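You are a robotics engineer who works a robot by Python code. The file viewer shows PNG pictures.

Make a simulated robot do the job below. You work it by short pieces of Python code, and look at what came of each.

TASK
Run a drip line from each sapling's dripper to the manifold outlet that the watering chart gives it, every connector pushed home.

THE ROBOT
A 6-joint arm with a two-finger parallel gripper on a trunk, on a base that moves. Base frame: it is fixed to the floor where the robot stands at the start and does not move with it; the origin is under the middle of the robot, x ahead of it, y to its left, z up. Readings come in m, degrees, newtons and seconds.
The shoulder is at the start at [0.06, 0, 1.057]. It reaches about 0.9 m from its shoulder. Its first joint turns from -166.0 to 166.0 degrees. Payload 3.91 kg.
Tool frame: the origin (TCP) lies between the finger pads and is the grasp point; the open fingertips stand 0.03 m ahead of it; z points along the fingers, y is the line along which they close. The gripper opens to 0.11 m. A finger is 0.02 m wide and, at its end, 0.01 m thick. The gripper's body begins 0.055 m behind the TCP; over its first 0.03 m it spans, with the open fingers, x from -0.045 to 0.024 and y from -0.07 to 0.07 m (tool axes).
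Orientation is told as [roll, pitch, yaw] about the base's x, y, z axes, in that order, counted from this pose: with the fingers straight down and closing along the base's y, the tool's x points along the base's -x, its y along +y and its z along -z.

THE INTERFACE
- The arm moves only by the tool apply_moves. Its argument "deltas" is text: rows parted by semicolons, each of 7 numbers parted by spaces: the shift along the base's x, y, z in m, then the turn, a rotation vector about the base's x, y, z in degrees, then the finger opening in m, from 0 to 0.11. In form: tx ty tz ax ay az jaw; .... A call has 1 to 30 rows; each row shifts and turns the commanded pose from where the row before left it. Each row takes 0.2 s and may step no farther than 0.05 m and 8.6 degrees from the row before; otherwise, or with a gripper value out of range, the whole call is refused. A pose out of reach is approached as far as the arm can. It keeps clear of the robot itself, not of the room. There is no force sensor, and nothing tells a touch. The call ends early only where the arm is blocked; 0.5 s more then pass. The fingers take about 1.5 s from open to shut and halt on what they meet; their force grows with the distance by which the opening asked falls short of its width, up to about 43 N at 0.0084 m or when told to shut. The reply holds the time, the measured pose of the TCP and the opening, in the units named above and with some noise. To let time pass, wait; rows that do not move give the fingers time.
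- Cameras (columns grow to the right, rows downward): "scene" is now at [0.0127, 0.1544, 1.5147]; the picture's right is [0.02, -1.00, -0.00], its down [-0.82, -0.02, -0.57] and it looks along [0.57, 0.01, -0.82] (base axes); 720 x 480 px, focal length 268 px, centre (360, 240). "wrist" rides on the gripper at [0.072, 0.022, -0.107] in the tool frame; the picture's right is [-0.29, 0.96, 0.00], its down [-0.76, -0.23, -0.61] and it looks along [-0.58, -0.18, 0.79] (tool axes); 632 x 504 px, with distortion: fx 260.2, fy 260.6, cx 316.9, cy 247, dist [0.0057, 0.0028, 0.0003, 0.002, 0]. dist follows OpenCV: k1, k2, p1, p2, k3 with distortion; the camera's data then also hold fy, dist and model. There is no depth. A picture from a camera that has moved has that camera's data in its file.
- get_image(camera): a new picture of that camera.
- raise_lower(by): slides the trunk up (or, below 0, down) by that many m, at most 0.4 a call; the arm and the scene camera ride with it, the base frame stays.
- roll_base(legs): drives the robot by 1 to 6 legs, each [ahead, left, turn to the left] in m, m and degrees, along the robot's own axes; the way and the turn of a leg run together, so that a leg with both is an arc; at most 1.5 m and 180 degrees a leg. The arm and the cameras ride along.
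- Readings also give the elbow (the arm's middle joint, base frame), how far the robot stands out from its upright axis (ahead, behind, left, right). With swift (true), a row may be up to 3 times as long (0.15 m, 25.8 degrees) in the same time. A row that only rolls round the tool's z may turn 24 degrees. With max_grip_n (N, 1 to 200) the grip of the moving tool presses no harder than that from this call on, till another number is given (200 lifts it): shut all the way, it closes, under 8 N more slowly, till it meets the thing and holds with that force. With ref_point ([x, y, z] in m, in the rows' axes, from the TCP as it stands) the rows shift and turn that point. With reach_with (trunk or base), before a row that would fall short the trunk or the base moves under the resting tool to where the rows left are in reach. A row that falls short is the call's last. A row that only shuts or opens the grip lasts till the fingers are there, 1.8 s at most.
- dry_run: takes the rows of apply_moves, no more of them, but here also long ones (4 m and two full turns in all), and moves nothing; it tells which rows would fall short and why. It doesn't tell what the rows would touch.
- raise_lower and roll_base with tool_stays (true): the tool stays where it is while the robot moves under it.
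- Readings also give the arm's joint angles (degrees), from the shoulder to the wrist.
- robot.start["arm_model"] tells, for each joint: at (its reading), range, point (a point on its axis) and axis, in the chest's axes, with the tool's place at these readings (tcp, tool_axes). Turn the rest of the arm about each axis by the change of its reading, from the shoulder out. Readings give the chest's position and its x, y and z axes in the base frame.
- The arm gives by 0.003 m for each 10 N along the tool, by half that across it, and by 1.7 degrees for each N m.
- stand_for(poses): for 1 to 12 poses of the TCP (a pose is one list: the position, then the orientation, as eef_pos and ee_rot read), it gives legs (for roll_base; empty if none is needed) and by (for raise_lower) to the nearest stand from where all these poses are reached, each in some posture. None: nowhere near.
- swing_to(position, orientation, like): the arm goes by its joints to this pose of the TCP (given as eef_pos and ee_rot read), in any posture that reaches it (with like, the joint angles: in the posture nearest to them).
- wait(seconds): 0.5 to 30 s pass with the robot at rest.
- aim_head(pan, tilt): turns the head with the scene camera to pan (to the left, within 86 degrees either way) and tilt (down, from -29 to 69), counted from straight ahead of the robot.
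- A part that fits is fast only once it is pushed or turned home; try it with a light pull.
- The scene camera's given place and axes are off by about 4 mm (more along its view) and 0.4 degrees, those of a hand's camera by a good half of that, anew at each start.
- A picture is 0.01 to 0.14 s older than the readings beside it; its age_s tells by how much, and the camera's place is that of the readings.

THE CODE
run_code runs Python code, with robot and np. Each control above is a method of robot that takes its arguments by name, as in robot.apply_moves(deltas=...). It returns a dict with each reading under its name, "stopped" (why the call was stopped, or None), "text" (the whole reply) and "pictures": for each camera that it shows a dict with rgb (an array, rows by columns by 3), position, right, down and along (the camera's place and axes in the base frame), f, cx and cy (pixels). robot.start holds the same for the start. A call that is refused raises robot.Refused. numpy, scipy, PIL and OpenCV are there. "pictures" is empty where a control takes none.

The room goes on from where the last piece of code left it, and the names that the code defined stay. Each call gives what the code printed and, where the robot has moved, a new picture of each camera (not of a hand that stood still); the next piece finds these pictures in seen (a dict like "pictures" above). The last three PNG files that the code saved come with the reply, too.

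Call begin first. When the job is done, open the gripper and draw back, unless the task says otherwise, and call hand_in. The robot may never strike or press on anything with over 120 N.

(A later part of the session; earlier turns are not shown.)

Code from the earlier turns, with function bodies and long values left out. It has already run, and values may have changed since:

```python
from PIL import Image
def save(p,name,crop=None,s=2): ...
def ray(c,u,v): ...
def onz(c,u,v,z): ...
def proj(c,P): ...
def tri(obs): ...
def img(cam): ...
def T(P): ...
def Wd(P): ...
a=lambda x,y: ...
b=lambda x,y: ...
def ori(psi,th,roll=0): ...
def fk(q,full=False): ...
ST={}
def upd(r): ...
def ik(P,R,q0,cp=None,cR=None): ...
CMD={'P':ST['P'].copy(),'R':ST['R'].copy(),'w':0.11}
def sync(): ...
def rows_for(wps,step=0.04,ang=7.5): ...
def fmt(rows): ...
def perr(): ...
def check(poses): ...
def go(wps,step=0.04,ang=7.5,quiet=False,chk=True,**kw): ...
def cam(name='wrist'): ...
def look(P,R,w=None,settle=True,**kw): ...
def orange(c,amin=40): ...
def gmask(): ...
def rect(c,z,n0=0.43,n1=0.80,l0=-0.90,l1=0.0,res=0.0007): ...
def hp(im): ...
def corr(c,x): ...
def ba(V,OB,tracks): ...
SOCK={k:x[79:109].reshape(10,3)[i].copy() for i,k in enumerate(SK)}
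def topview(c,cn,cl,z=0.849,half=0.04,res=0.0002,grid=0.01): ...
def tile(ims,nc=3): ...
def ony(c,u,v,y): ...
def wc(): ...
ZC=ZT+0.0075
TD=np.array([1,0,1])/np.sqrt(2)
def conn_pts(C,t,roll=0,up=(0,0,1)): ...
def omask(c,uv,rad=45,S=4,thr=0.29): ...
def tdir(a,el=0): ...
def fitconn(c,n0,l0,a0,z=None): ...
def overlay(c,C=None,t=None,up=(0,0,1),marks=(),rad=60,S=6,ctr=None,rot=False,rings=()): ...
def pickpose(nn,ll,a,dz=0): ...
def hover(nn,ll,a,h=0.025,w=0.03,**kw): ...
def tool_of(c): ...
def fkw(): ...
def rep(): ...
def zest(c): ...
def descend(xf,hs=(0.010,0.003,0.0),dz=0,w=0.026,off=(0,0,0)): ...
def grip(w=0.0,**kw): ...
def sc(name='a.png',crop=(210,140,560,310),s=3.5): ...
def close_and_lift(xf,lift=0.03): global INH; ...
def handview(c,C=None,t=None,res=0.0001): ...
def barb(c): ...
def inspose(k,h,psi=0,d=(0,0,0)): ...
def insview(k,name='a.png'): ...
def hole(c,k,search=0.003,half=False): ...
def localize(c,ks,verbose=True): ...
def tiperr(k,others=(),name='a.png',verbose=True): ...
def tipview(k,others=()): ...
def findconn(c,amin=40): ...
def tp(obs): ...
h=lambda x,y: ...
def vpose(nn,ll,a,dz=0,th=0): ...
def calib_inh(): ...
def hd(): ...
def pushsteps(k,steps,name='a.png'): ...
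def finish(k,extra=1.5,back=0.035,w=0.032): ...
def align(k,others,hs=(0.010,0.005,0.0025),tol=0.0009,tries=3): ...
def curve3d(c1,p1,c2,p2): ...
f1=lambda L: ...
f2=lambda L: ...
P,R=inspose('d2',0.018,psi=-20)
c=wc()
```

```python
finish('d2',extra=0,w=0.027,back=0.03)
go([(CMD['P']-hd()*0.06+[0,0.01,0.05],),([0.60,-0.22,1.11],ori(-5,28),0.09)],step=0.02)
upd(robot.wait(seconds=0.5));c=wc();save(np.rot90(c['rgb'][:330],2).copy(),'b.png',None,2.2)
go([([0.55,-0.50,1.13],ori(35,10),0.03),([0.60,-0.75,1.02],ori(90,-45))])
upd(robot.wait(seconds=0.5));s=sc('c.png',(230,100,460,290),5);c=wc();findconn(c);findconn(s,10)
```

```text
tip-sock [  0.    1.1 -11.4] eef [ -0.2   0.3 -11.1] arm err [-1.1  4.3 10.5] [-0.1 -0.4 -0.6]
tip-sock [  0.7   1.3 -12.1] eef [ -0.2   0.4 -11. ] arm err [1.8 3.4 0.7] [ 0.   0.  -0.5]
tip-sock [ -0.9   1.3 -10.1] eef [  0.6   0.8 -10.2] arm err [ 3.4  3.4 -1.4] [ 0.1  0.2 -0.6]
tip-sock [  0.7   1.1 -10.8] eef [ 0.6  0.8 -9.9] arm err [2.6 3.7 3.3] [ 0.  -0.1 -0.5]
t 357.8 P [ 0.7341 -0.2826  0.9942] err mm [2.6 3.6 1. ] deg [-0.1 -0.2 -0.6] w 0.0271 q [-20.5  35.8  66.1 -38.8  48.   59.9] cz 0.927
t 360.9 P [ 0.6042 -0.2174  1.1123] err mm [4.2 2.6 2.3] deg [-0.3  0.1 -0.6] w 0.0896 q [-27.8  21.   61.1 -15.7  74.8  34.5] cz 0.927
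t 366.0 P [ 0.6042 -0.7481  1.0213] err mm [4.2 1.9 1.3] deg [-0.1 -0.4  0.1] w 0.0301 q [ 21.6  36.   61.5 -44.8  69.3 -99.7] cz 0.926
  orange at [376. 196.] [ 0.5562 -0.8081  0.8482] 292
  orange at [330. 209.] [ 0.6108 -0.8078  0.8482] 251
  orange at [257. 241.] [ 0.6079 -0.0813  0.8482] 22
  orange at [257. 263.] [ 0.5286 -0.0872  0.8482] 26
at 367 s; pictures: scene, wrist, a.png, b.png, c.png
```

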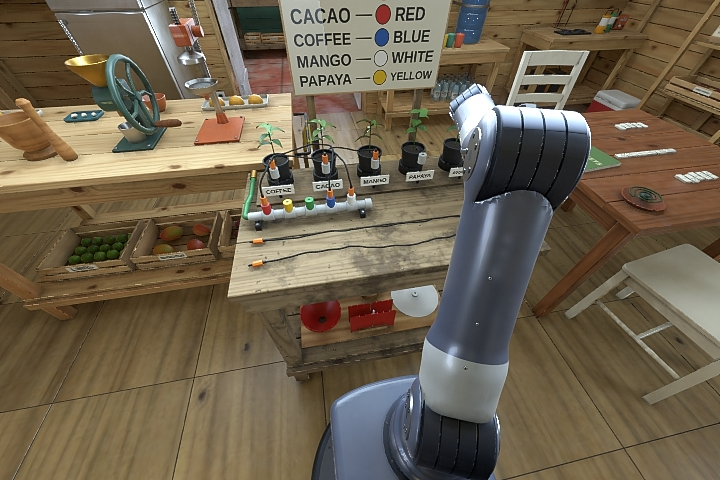

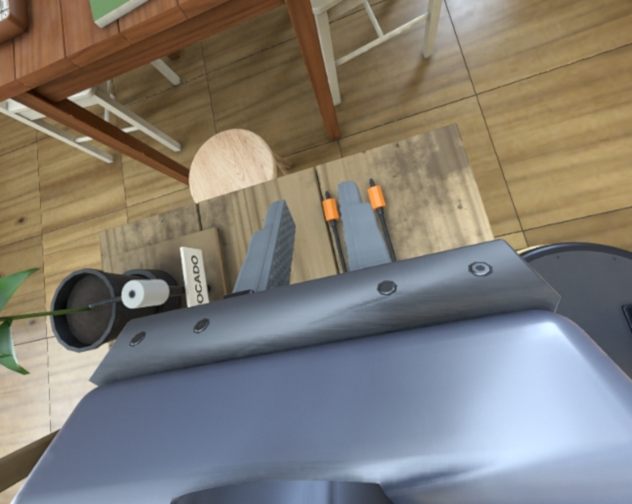

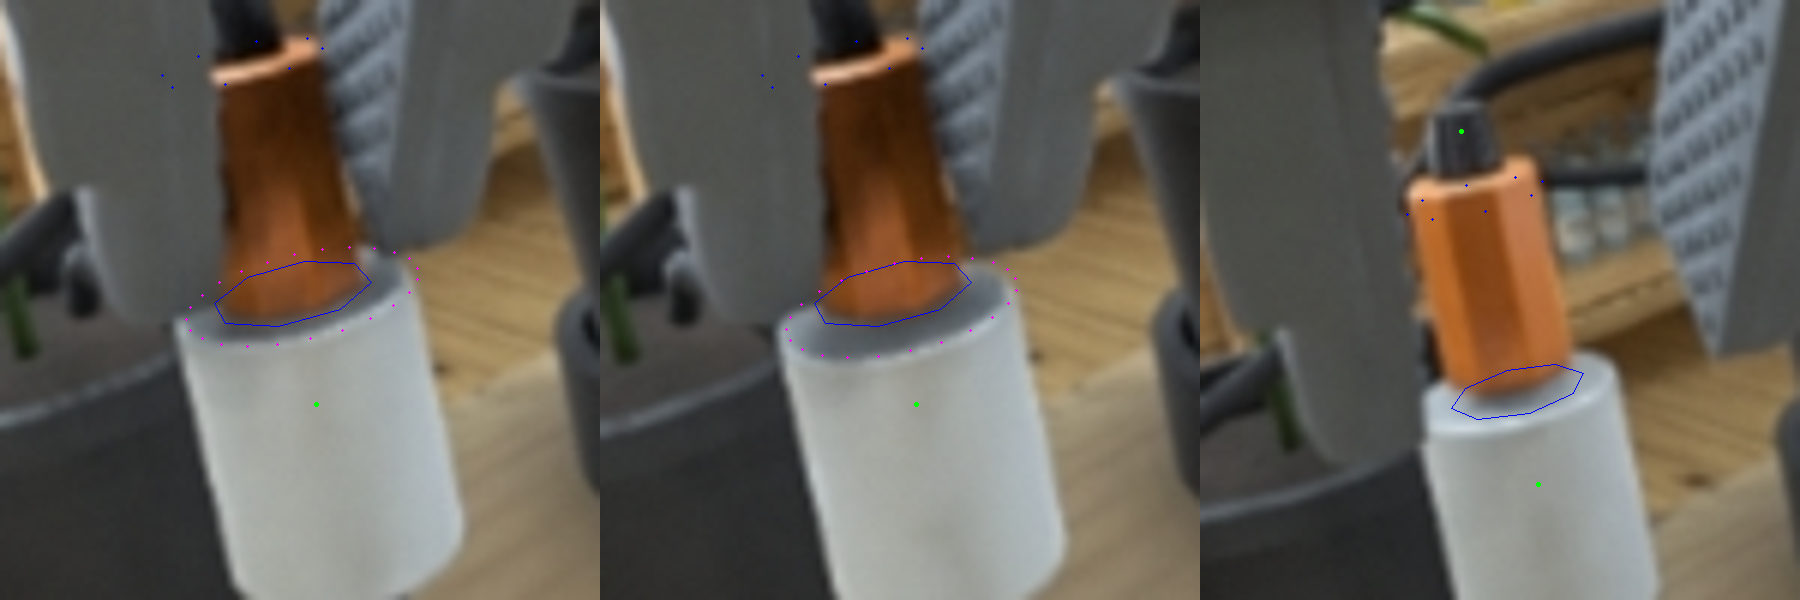

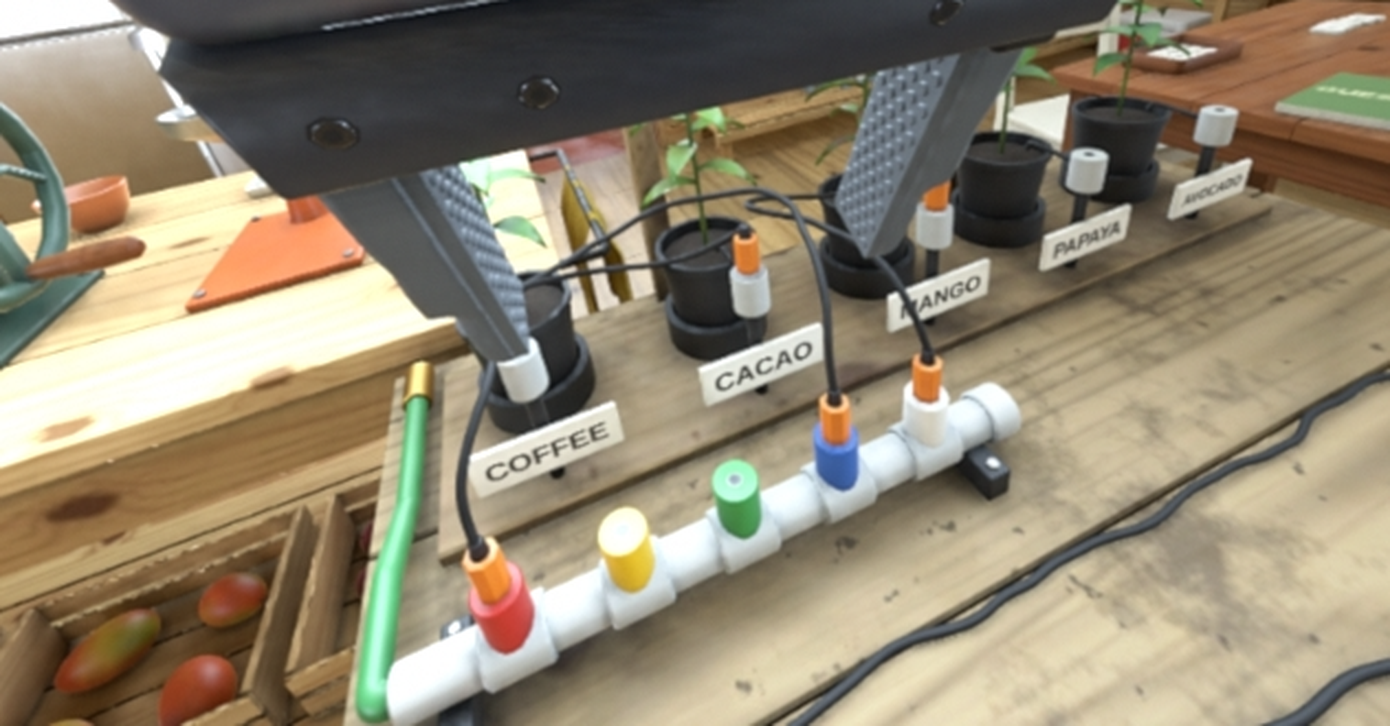

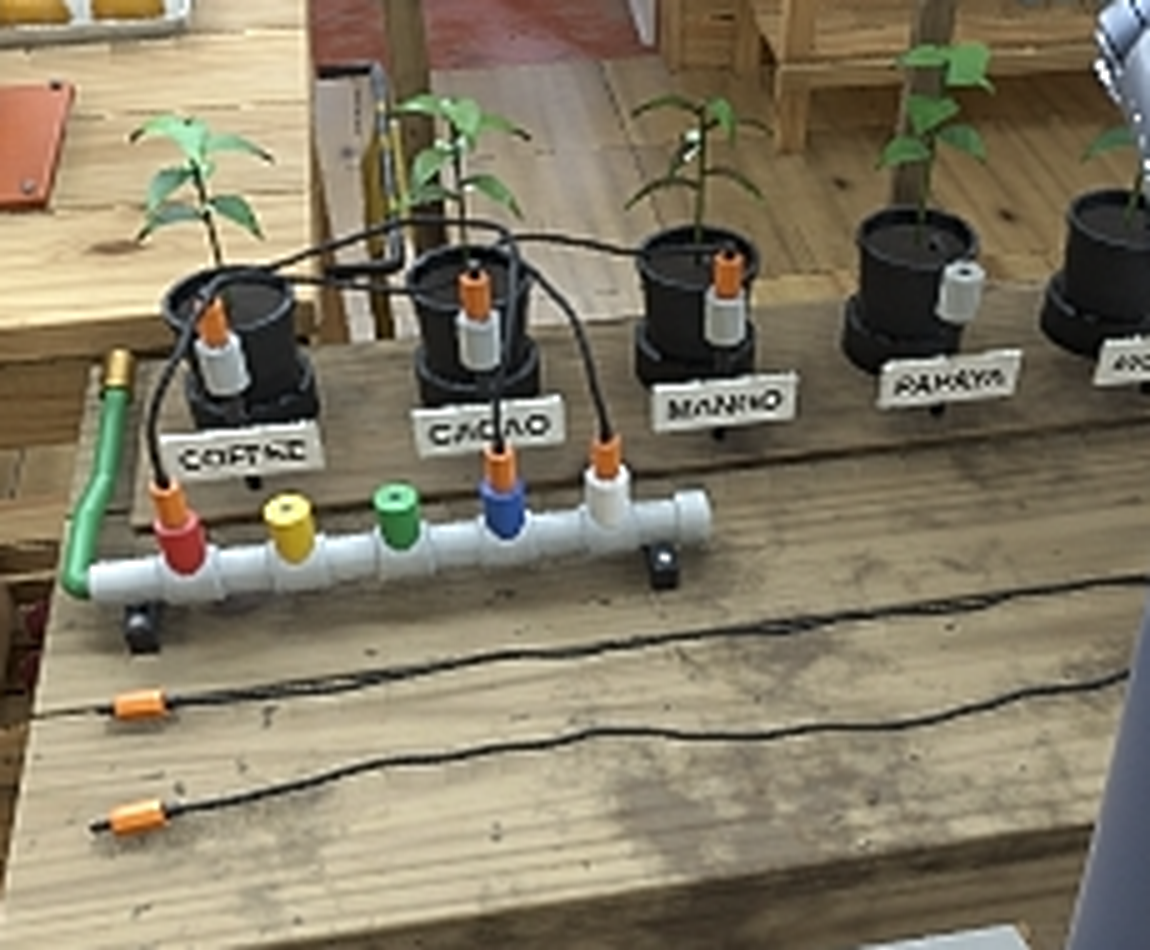

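```python
INH_d2=dict(INH)
CMD['P']=CMD['P']+[0.003,0.0028,0.001]
P,R=inspose('d2',-0.0095,psi=-20)
hv=np.array([np.cos(np.radians(-20)),np.sin(np.radians(-20)),0])
go([([0.55,-0.50,1.13],ori(35,10),0.027),([0.60,-0.23,1.10],ori(-15,35)),(P-hv*0.08+[0,0.005,0.04],R)])
go([(P-hv*0.03+[0,0,0.003],R)],step=0.012);upd(robot.wait(seconds=0.5))
c=wc();Image.fromarray(overlay(c,SOCK['d2']+[0,0,0.012],[0,0,-1],up=(1,0,0),rad=50,S=8,rot=True,rings=[(SOCK['d2'],0.0118)])).save('a.png')
```

```text
t 372.0 P [ 0.6836 -0.2601  1.0335] err mm [-3.   1.3  2.6] deg [-0.1  0.1 -0.7] w 0.027 q [-25.2  28.4  70.6 -39.2  53.4  62.1] cz 0.927
t 373.6 P [ 0.7326 -0.2814  0.9942] err mm [-0.9  2.   0.3] deg [-0.1  0.1 -0.6] w 0.027 q [-20.6  35.7  66.4 -38.6  48.1  59.9] cz 0.927
at 374 s; pictures: scene, wrist, a.png
```

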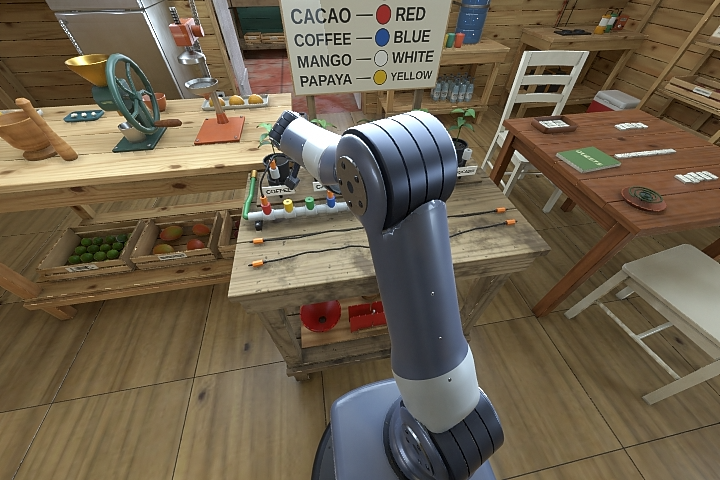

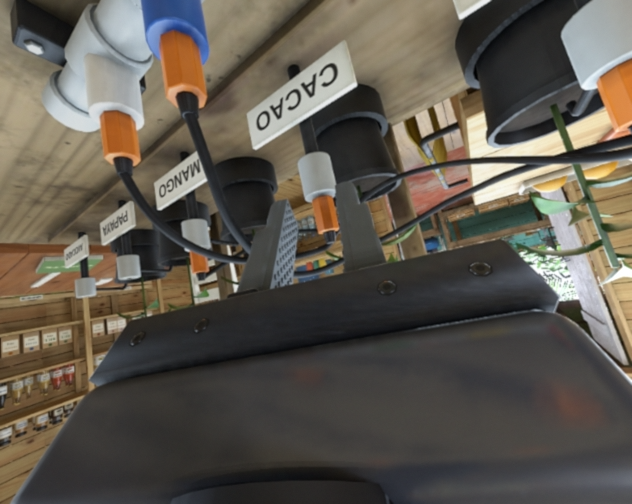

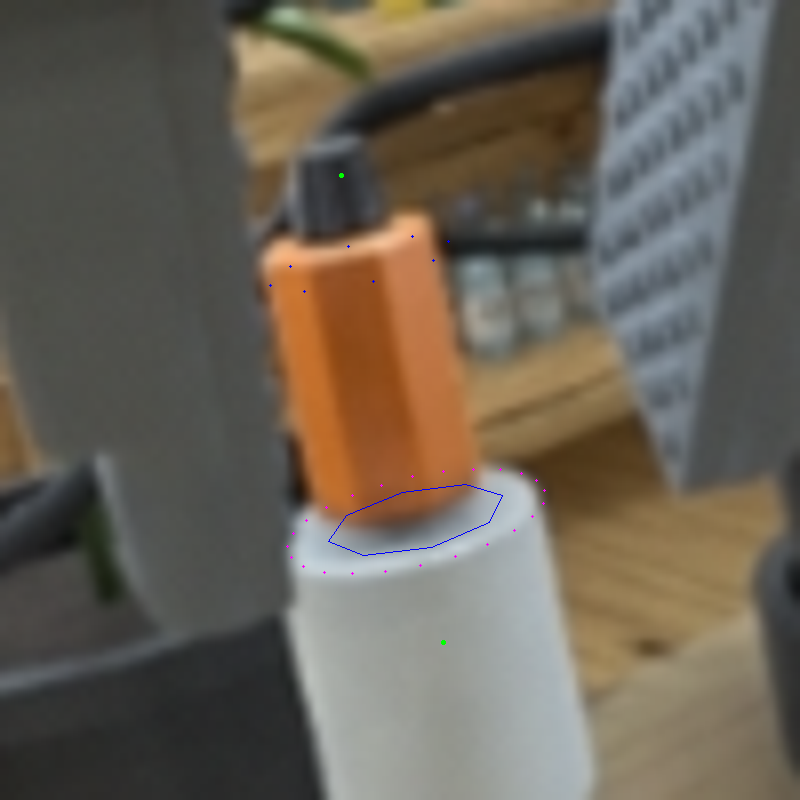

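```python
INH['C']=np.array([-0.0026,0.0002,0.0258]);INH['t']=TD.copy()
P,R=inspose('d2',-0.0098,psi=-20)
Pc,Rc=tool_of(c);Pe=(Pc+ST['P'])/2
go([(CMD['P']+P-Pe,R)],step=0.008);upd(robot.wait(seconds=0.5))
Image.fromarray(tipview('d2')).save('a.png')
```

```text
t 375.5 P [ 0.762  -0.2933  0.9877] err mm [-1.   1.3  0.3] deg [-0.   0.1 -0.6] w 0.027 q [-18.4  39.8  61.  -36.8  47.9  56.5] cz 0.927
tip-sock [ -0.9   2.  -10.5] eef [ -0.6   0.4 -10.5] arm err [-1.1  1.5  0.6] [-0.   0.1 -0.5]
at 376 s; pictures: scene, wrist, a.png
```

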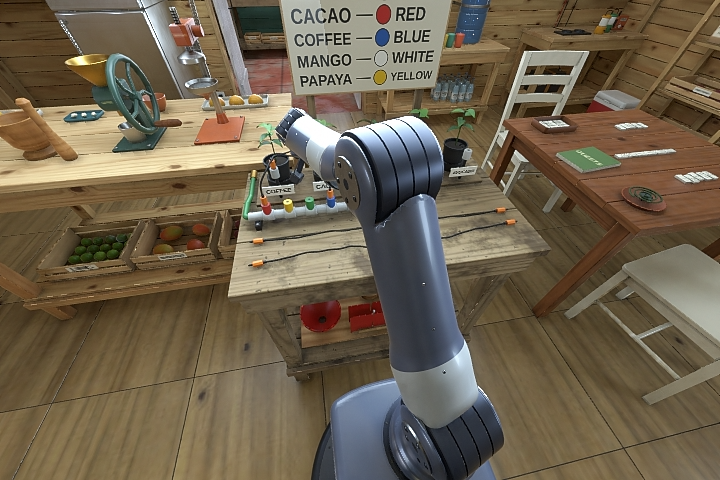

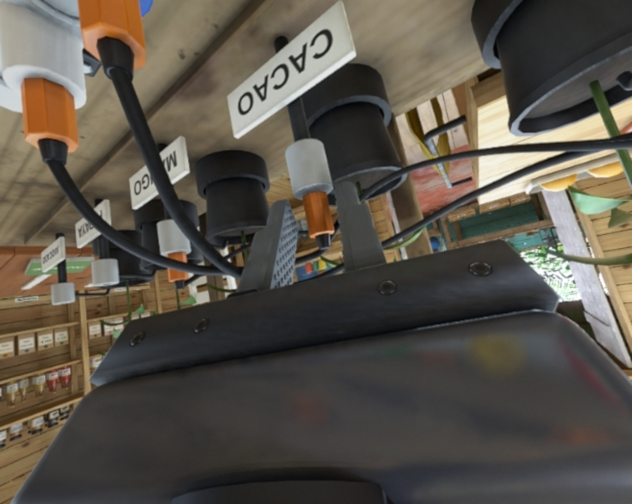

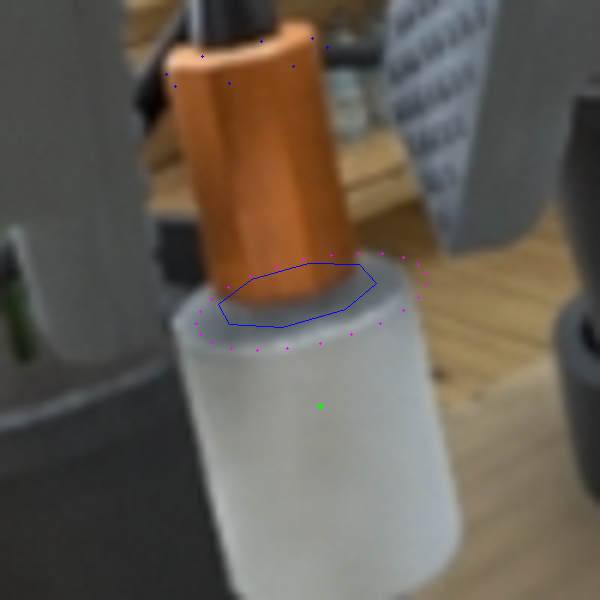

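```python
go([(CMD['P']+CMD['R'][:,1]*0.0013+hd()*0.0005+[0,0,0.002],)],chk=False,quiet=True);upd(robot.wait(seconds=0.5))
o1=tipview('d2')
grip(0);upd(robot.wait(seconds=0.5));o2=tipview('d2')
Image.fromarray(tile([o1,o2],2)).save('b.png')
pushsteps('d2',[(1.2,-5),(1.0,-4),(0.6,-2.5)])
```

```text
tip-sock [  0.3   2.5 -10.3] eef [ 0.6  2.  -9.6] arm err [-0.8  2.  -0.5] [-0.   0.1 -0.5]
t 377.8 P [ 0.7629 -0.2917  0.9889] err mm [-1.   1.9 -0.5] deg [-0.1  0.2 -0.5] w 0.0141 q [-18.5  39.9  60.5 -36.7  48.3  56.3] cz 0.927
tip-sock [  0.    2.3 -10.3] eef [ 0.3  1.9 -9.6] arm err [-1.   1.9 -0.5] [-0.1  0.2 -0.5]
tip-sock [ 1.   1.  -9.4] eef [ 0.3  1.8 -9.6] arm err [-2.4  2.4  4.4] [-0.2 -0.1 -0.6]
tip-sock [ -0.3   1.7 -12.3] eef [ -0.1   1.4 -11.7] arm err [-3.9  2.   6.3] [ 0.  -0.3 -0.3]
tip-sock [  0.9   0.4 -12.1] eef [ -0.1   1.3 -11.7] arm err [-4.6  2.3  8.7] [-0.2 -0.5 -0.4]
at 382 s; pictures: scene, wrist, b.png, a.png
```

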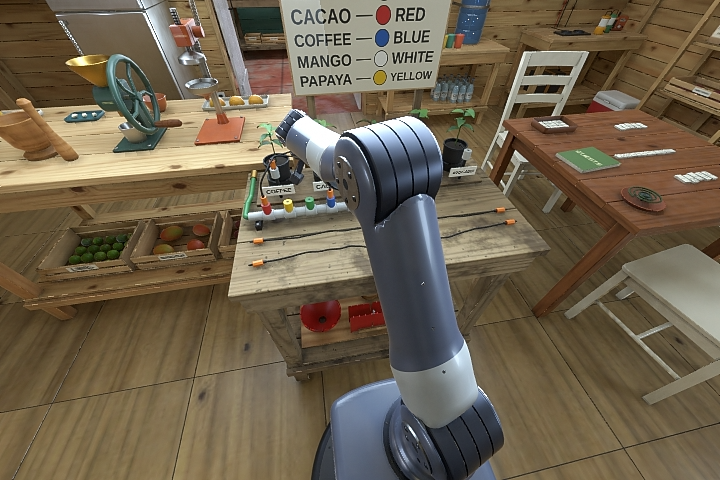

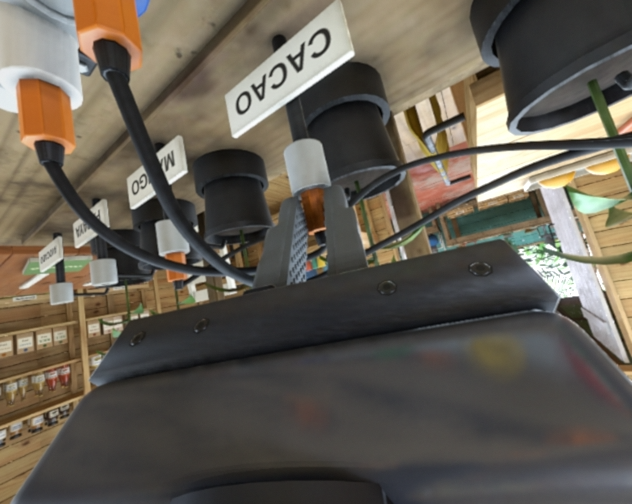

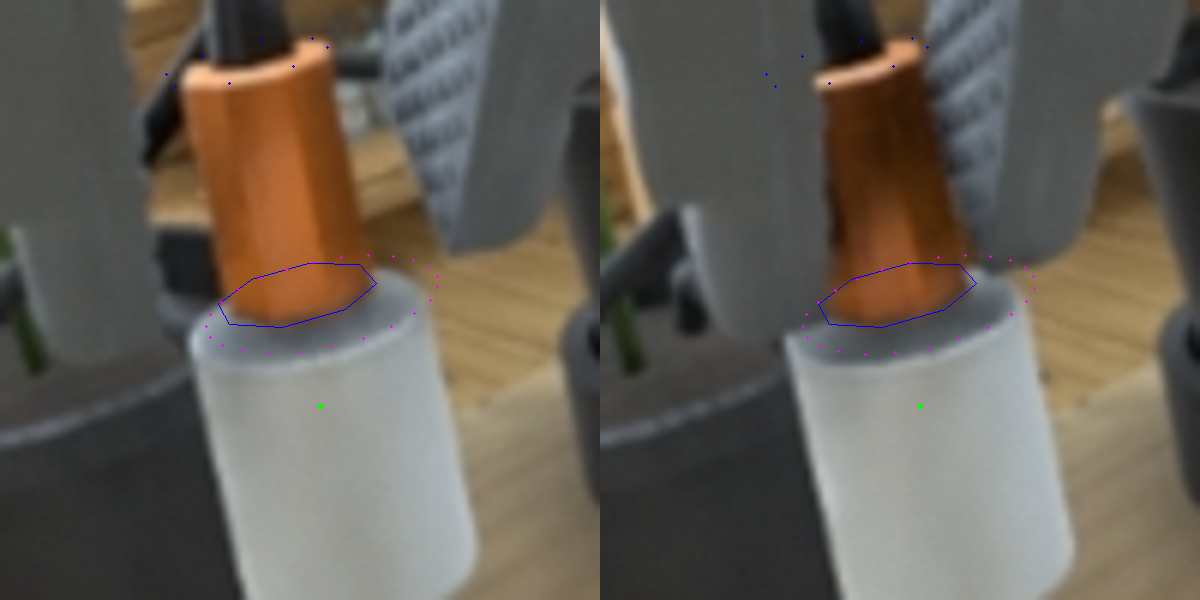

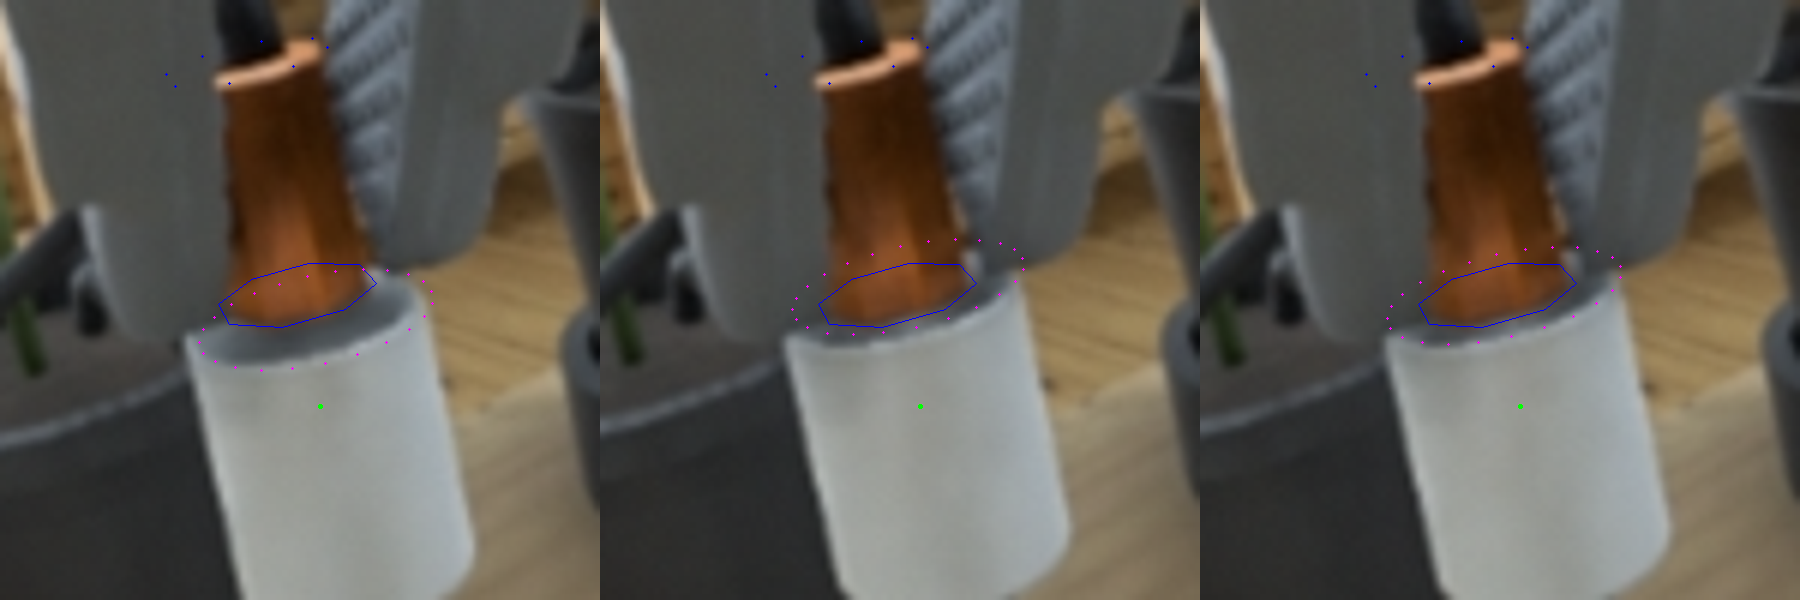

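```python
def finish(k,neutral=0.5,back=0.03,w=0.027):
    o=[tipview(k)];ez=perr()[0][2]-neutral
    for fw,dz in ((-0.3*ez,ez),(-0.5,1.8),(0.5+0.3*ez,-1.8-ez-0.5),(-0.3*ez+0.3,ez-1.0)):
        go([(CMD['P']+hd()*fw/1000+[0,0,dz/1000],)],step=0.003,chk=False,quiet=True);upd(robot.wait(seconds=0.5))
        o.append(tipview(k))
    grip(w,quiet=True)
    go([(CMD['P']-hd()*back+[0,0,0.004],)],step=0.01);upd(robot.wait(seconds=0.5))
    c=wc();o3=overlay(c,SOCK[k]+[0,0,0.012],[0,0,-1],up=(1,0,0),rad=50,rot=True)
    Image.fromarray(tile([o[2],o[3],o3],3)).save('a.png')
finish('d2',neutral=-0.3)
```

```text
tip-sock [  0.9   0.4 -12.1] eef [ -0.1   1.3 -11.7] arm err [-4.6  2.3  8.7] [-0.2 -0.5 -0.4]
tip-sock [ -0.4   0.8 -12.3] eef [ -0.1   1.2 -11.6] arm err [-1.7  1.2  0. ] [ 0.   0.  -0.5]
tip-sock [ -1.6   0.8 -11.6] eef [ -0.2   1.2 -11.6] arm err [-1.1  1.  -1.7] [ 0.   0.3 -0.4]
tip-sock [  1.2   1.8 -11.4] eef [ -0.1   1.2 -11.7] arm err [-4.4  2.2  9.3] [-0.1 -0.3 -0.5]
tip-sock [  0.2   1.2 -12.2] eef [ -0.1   1.3 -11.6] arm err [-1.9  1.3  1.5] [ 0.1  0.2 -0.4]
t 389.8 P [ 0.7356 -0.2821  0.9902] err mm [-0.5  1.4  0.8] deg [ 0.1  0.3 -0.3] w 0.0271 q [-20.4  36.4  65.9 -38.5  47.9  59.7] cz 0.926
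at 390 s; pictures: scene, wrist, a.png
```

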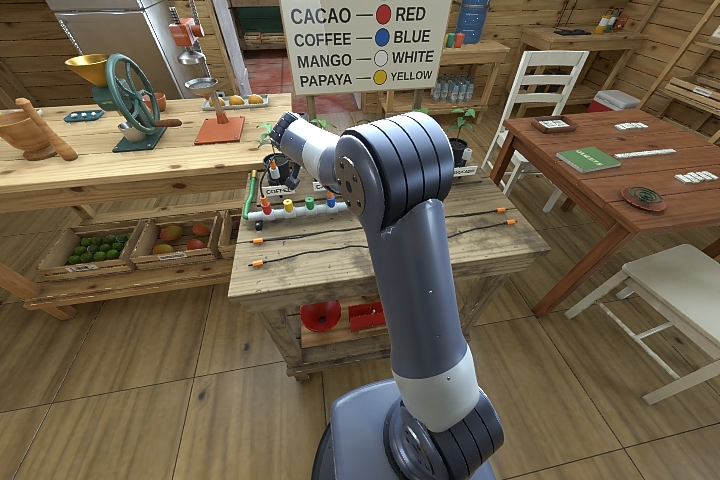

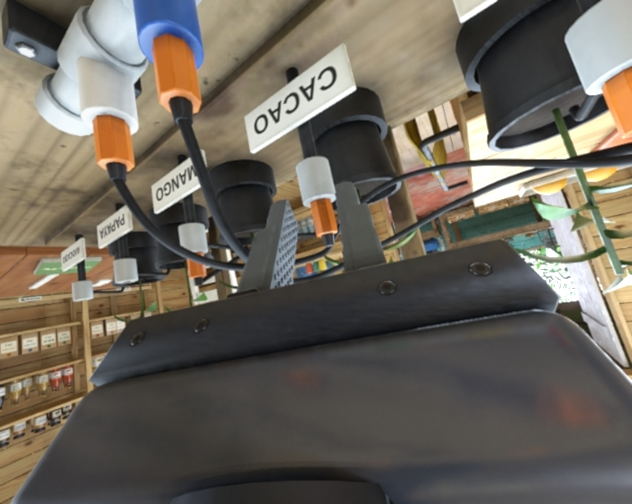

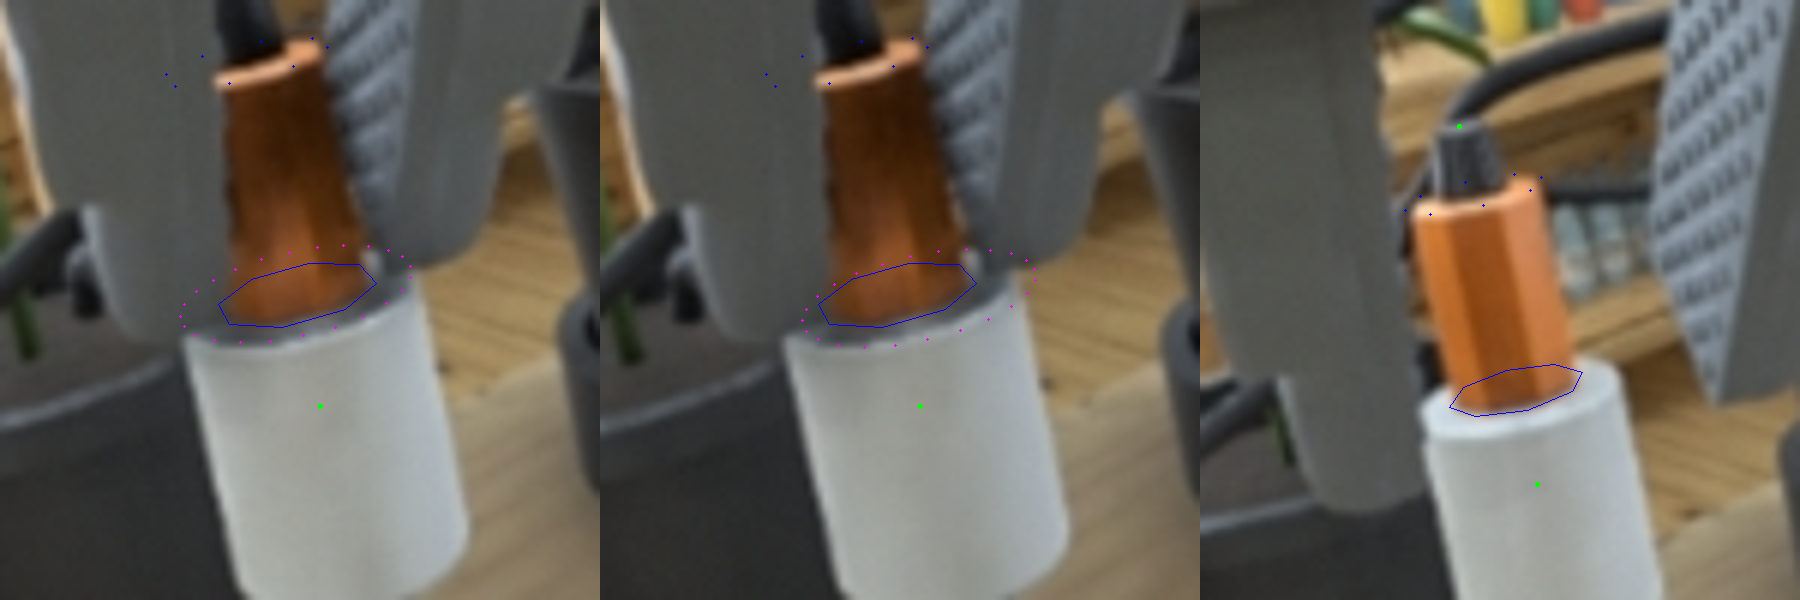

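```python
go([(CMD['P']-hd()*0.06+[0,0.01,0.05],),([0.60,-0.23,1.11],ori(-5,28),0.03)],step=0.02)
go([([0.55,-0.50,1.13],ori(35,10)),([0.60,-0.77,0.97],ori(90,-45))])
xf,c=hover(0.611,-0.809,-90,h=0.02,w=0.03)
Ct=descend(xf,hs=(0.006,0.0),dz=0.0,w=0.03,off=-0.0012*tdir(xf[2]))
```

```text
t 392.9 P [ 0.5958 -0.2291  1.1109] err mm [-4.2  0.9  0.9] deg [ 0.   0.1 -0.4] w 0.0298 q [-26.5  19.   63.6 -15.   73.7  33.3] cz 0.926
t 397.1 P [ 0.5979 -0.7698  0.9704] err mm [-2.1  0.2  0.4] deg [-0.3 -0.6  0.3] w 0.0298 q [ 24.1  38.8  65.9 -46.8  62.2 -96. ] cz 0.927
t 399.0 P [ 0.6078 -0.7925  0.8914] err mm [-3.2  0.6  2.6] deg [-0.2 -0.5  0. ] w 0.0298 q [ 25.8  46.7  67.  -50.8  55.2 -89.2] cz 0.927
fit [  0.6112  -0.8069 -91.0856  -1.1563] 0.26178852199942365
h 0.006 fit [  0.6112  -0.807  -91.1224  -1.3066] 0.23 move [  3.1   2.4 -16.1]
h 0.0 fit [  0.6112  -0.8083 -90.1208  -1.2149] 0.47 move [-0.6  0.5 -4.5]
in tool [-3.   0.4 27.5] fit [  0.6119  -0.8086 -90.654   -1.5436] 0.37 z 0.8697077897471338 0.8696999999999999
at 401 s; pictures: scene, wrist, a.png
```

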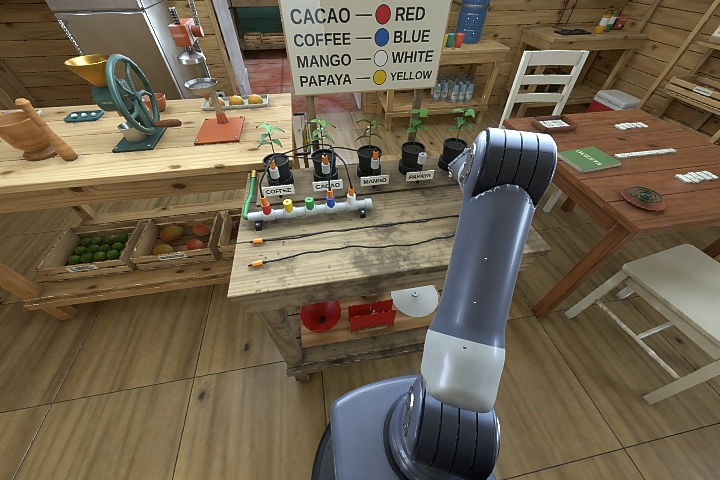

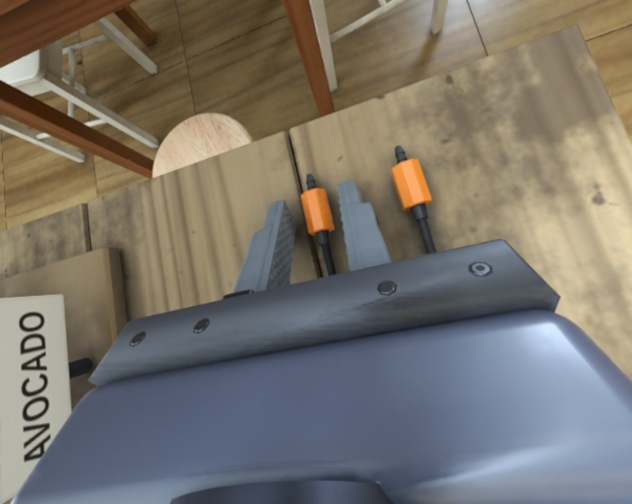

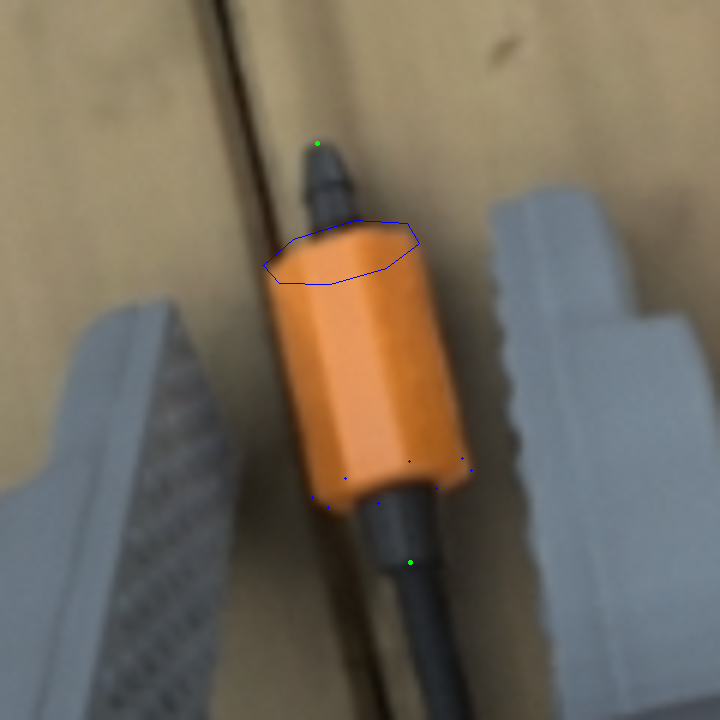

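```python
go([(CMD['P']+[0,0,0.04],)],step=0.015,quiet=True)
go([([0.58,-0.72,1.0],ori(80,-35)),([0.53,-0.50,1.08],ori(20,0)),([0.52,-0.28,1.06],ori(-50,-10)),([0.57,-0.13,0.97],ori(-102,-45),0.034)])
P,R=pickpose(0.603,-0.087,77)
go([(P+[0,0,0.06],R),(P+[0,0,0.025],R)],step=0.015);upd(robot.wait(seconds=0.5))
c=wc();xf,e=fitconn(c,0.603,-0.087,90);print(xf,e)
Image.fromarray(overlay(c,np.array([xf[0],xf[1],ZC]),tdir(xf[2]))).save('a.png');s=sc('b.png',(210,140,410,290),5)
```

```text
t 409.8 P [ 0.5665 -0.13    0.9705] err mm [-3.5  0.   0.5] deg [0.3 0.4 0.1] w 0.034 q [-18.3  26.9  84.1  49.2  54.3  95.8] cz 0.927
t 411.6 P [ 0.5959 -0.1044  0.8962] err mm [-3.5 -1.8  2.4] deg [0.  0.6 0.1] w 0.034 q [-20.4  37.7  81.9  54.4  47.   89.6] cz 0.927
[ 0.6064 -0.0903 83.279  -2.3314] 1.1071234420735285
at 412 s; pictures: scene, wrist, a.png, b.png
```

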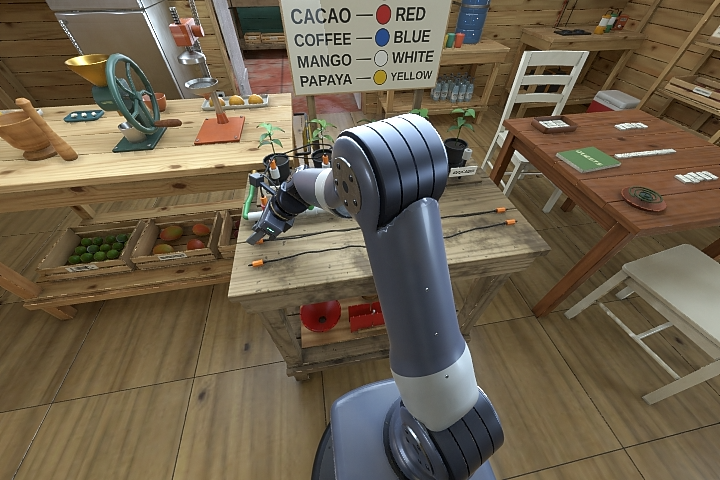

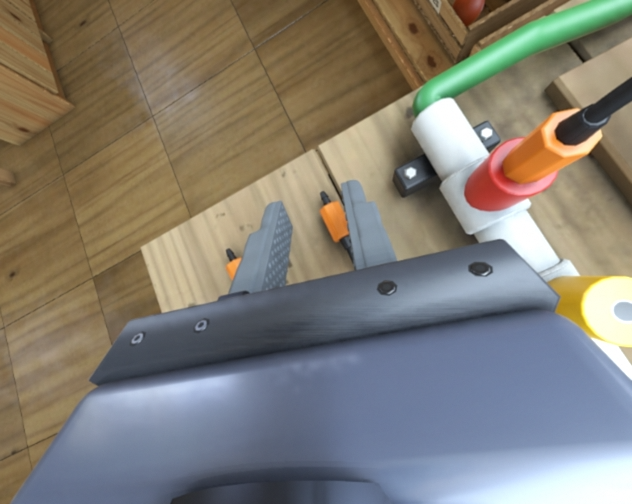

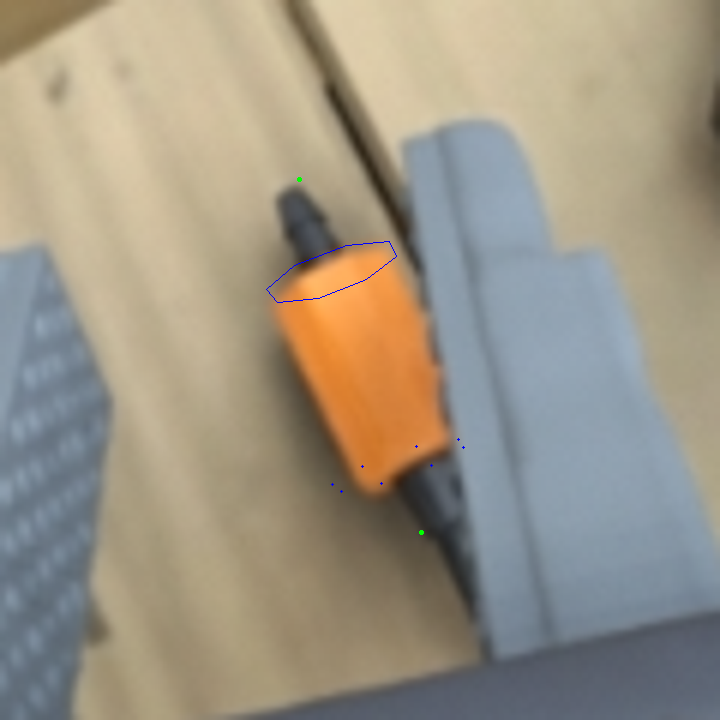

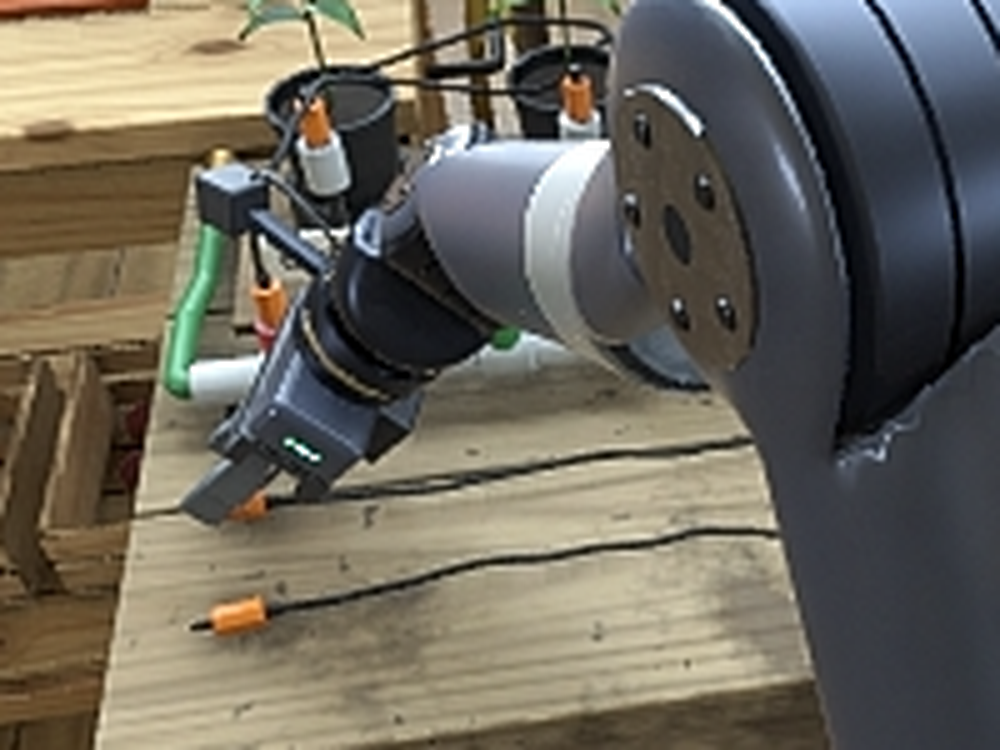

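```python
Pc,Rc=tool_of(c);Pc[2]=zest(c);P,R=pickpose(0.6035,-0.0903,77,dz=0.001)
go([(CMD['P']+P-Pc+[0,0,0.008],R),(CMD['P']+P-Pc,R)],step=0.008);upd(robot.wait(seconds=0.5))
c=wc();Image.fromarray(overlay(c,ctr=[0.606,-0.09,ZC])).save('a.png')
grip(0)
z0=CMD['P'][2];P,R=pickpose(0.570,-0.092,83);P[2]=z0;P[:2]-=perr()[0][:2]/1000
go([(CMD['P']+[0,0,0.005],),(P+[0,0,0.005],R),(P+[0,0,0.0005],)],step=0.01)
grip(0.03)
go([(CMD['P']+[0,0,0.03],)],step=0.012);upd(robot.wait(seconds=0.5))
c=wc();print(fitconn(c,0.57,-0.092,85))
go([([0.53,-0.20,1.02],ori(-70,-25)),([0.52,-0.36,1.09],ori(-10,0)),([0.55,-0.55,1.09],ori(45,-10)),([0.60,-0.77,0.97],ori(90,-45))])
xf,c=hover(0.611,-0.809,-90,h=0.02,w=0.03);s=sc('b.png')
```

```text
t 413.6 P [ 0.5985 -0.1053  0.8677] err mm [-3.9 -0.2  0.5] deg [0.  0.6 0.1] w 0.034 q [-20.1  40.4  82.8  57.3  45.1  85.2] cz 0.927
t 414.8 P [ 0.5981 -0.105   0.8681] err mm [-4.3  0.1  0.9] deg [0.1 0.6 0. ] w 0.014 q [-20.2  40.3  82.8  57.1  45.1  85.4] cz 0.927
t 416.3 P [ 0.5697 -0.1088  0.8686] err mm [-2.7 -0.9  0.9] deg [0.2 0.7 0.1] w 0.014 q [-20.1  38.5  86.1  57.8  48.4  79.8] cz 0.927
t 417.1 P [ 0.571  -0.1077  0.8695] err mm [-1.4  0.3  1.8] deg [ 0.2  0.5 -0.2] w 0.0303 q [-20.1  38.7  86.   57.7  48.4  80. ] cz 0.927
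t 418.2 P [ 0.5695 -0.1071  0.8961] err mm [-2.9  0.8 -1.6] deg [ 0.2  0.5 -0.2] w 0.0304 q [-20.1  35.9  84.7  54.8  50.7  84.4] cz 0.927
(array([ 0.5707, -0.0934, 90.1918, -1.279 ]), np.float64(0.3379916993026514))
t 425.1 P [ 0.6005 -0.767   0.9703] err mm [0.5 3.  0.3] deg [-0.  -0.3  0. ] w 0.0304 q [ 23.8  39.   65.1 -46.2  63.2 -96.5] cz 0.926
t 427.4 P [ 0.61   -0.7912  0.8904] err mm [-1.   1.9  1.6] deg [ 0.1 -0.5 -0.1] w 0.0304 q [ 25.7  46.8  66.6 -50.3  55.6 -89.5] cz 0.926
fit [  0.6101  -0.8062 -90.8318  -1.1053] 0.2551463525230178
at 428 s; pictures: scene, wrist, a.png, b.png
```

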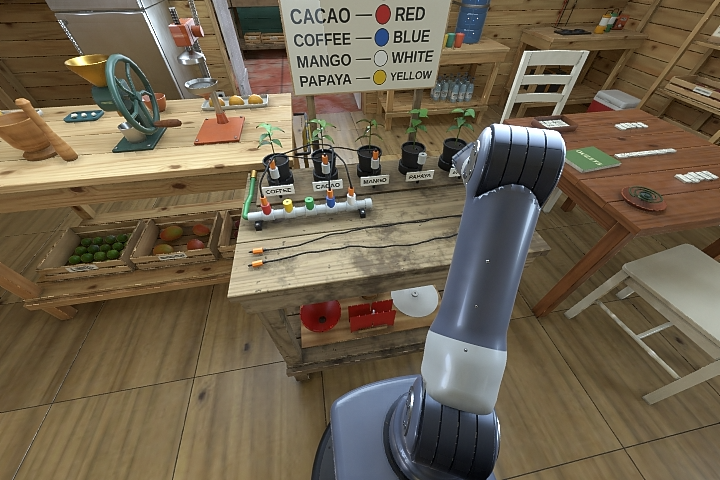

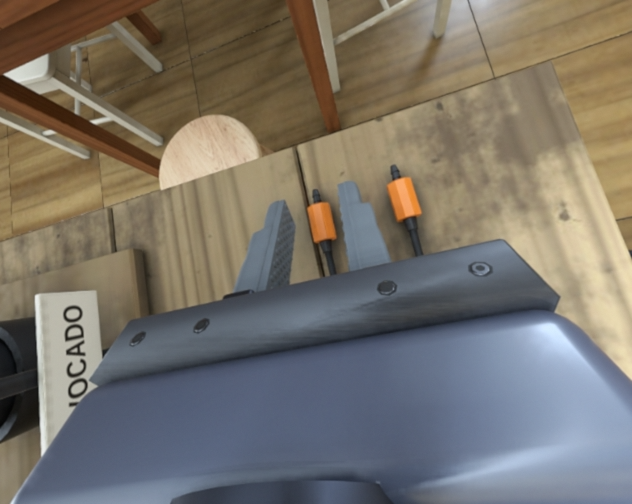

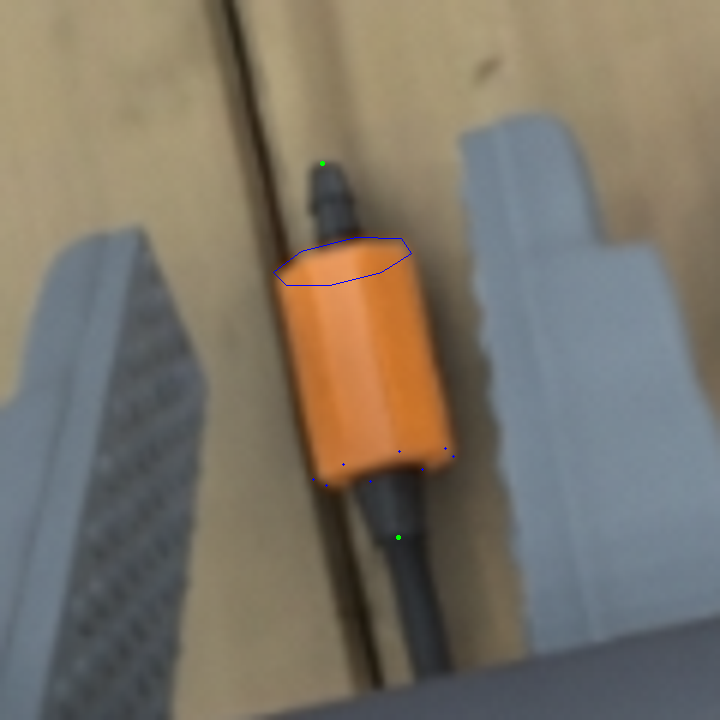

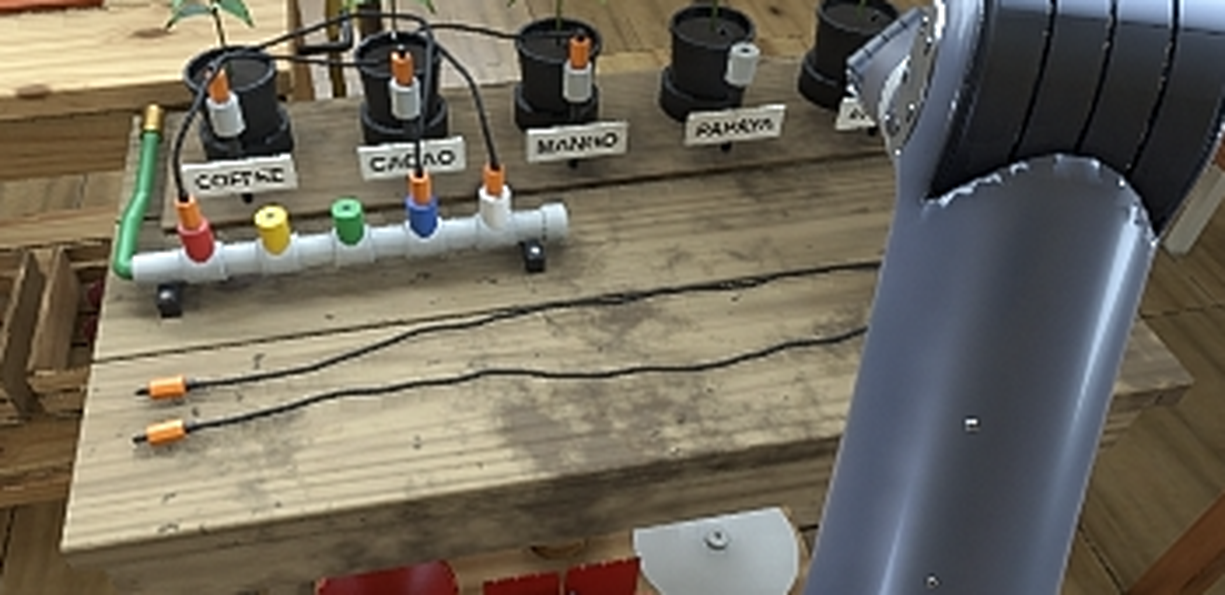

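```python
Ct=descend(xf,hs=(0.006,0.0),dz=-0.0005,w=0.03,off=-0.0012*tdir(xf[2]));upd(robot.wait(seconds=0.5))
close_and_lift(xf);INH['t']=TD.copy();calib_inh()
Image.open('a.png').save('c.png')
P,R=inspose('d5',0.018,psi=0)
go([([0.62,-0.775,0.96],ori(75,-25)),([0.66,-0.77,1.01],ori(30,20)),(P+[-0.05,-0.005,0.005],R),(P,R)],0.02,6);upd(robot.wait(seconds=0.5))
e=align('d5',['d4']);s=sc('b.png')
```

```text
h 0.006 fit [  0.6101  -0.8062 -90.8092  -1.0613] 0.25 move [  2.2   2.1 -16.3]
h 0.0 fit [  0.611   -0.8064 -90.3475  -2.4695] 0.57 move [-0.2  0.5 -6.5]
in tool [-3.2  0.6 25.9] fit [  0.6114  -0.8067 -91.1571  -1.523 ] 0.42 z 0.868831317386382 0.8687999999999999
in tool [-3.1  0.6 26. ]
t 430.6 P [ 0.6114 -0.791   0.8686] err mm [-1.6 -0.7  2.5] deg [-0.  -0.2  0.2] w 0.0139 q [ 25.4  49.   66.9 -51.8  54.7 -86.6] cz 0.926
t 432.1 P [ 0.6095 -0.7877  0.8987] err mm [-3.5  2.6  2.6] deg [ 0.1 -0.4  0.3] w 0.0139 q [ 25.4  46.3  66.  -49.8  56.9 -90.1] cz 0.926
{'y': np.float64(-0.33), 'w': [np.float64(5.7), np.float64(5.7), np.float64(5.6), np.float64(5.5)], 'tip': np.float64(24.0), 'front': np.float64(14.2), 'rear': np.float64(-11.8)}
[-0.0034 -0.0003  0.0258] [0.7071 0.     0.7071]
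t 437.8 P [ 0.7569 -0.7455  1.0173] err mm [-3.8  2.9  0.3] deg [-0.1  0.2 -0.5] w 0.0139 q [ 34.1  49.4  39.3  28.3  55.  -42.4] cz 0.926
tip-sock [-4.6  2.2 18.5] axis [-0.001 -0.002 -1.   ]
{'y': np.float64(0.17), 'w': [np.float64(5.2), np.float64(3.5), np.float64(2.3), np.float64(3.1)], 'tip': np.float64(24.4), 'front': np.float64(14.5), 'rear': np.float64(-11.8)}
tip-sock [ 1.5  0.6 10.4] axis [-0.005 -0.001 -1.   ]
tip-sock [0.6 0.3 4.4] axis [-0.002 -0.001 -1.   ]
tip-sock [-0.5  0.2  3.5] axis [-0.003 -0.002 -1.   ]
at 442 s; pictures: scene, wrist, c.png, a.png, b.png
```

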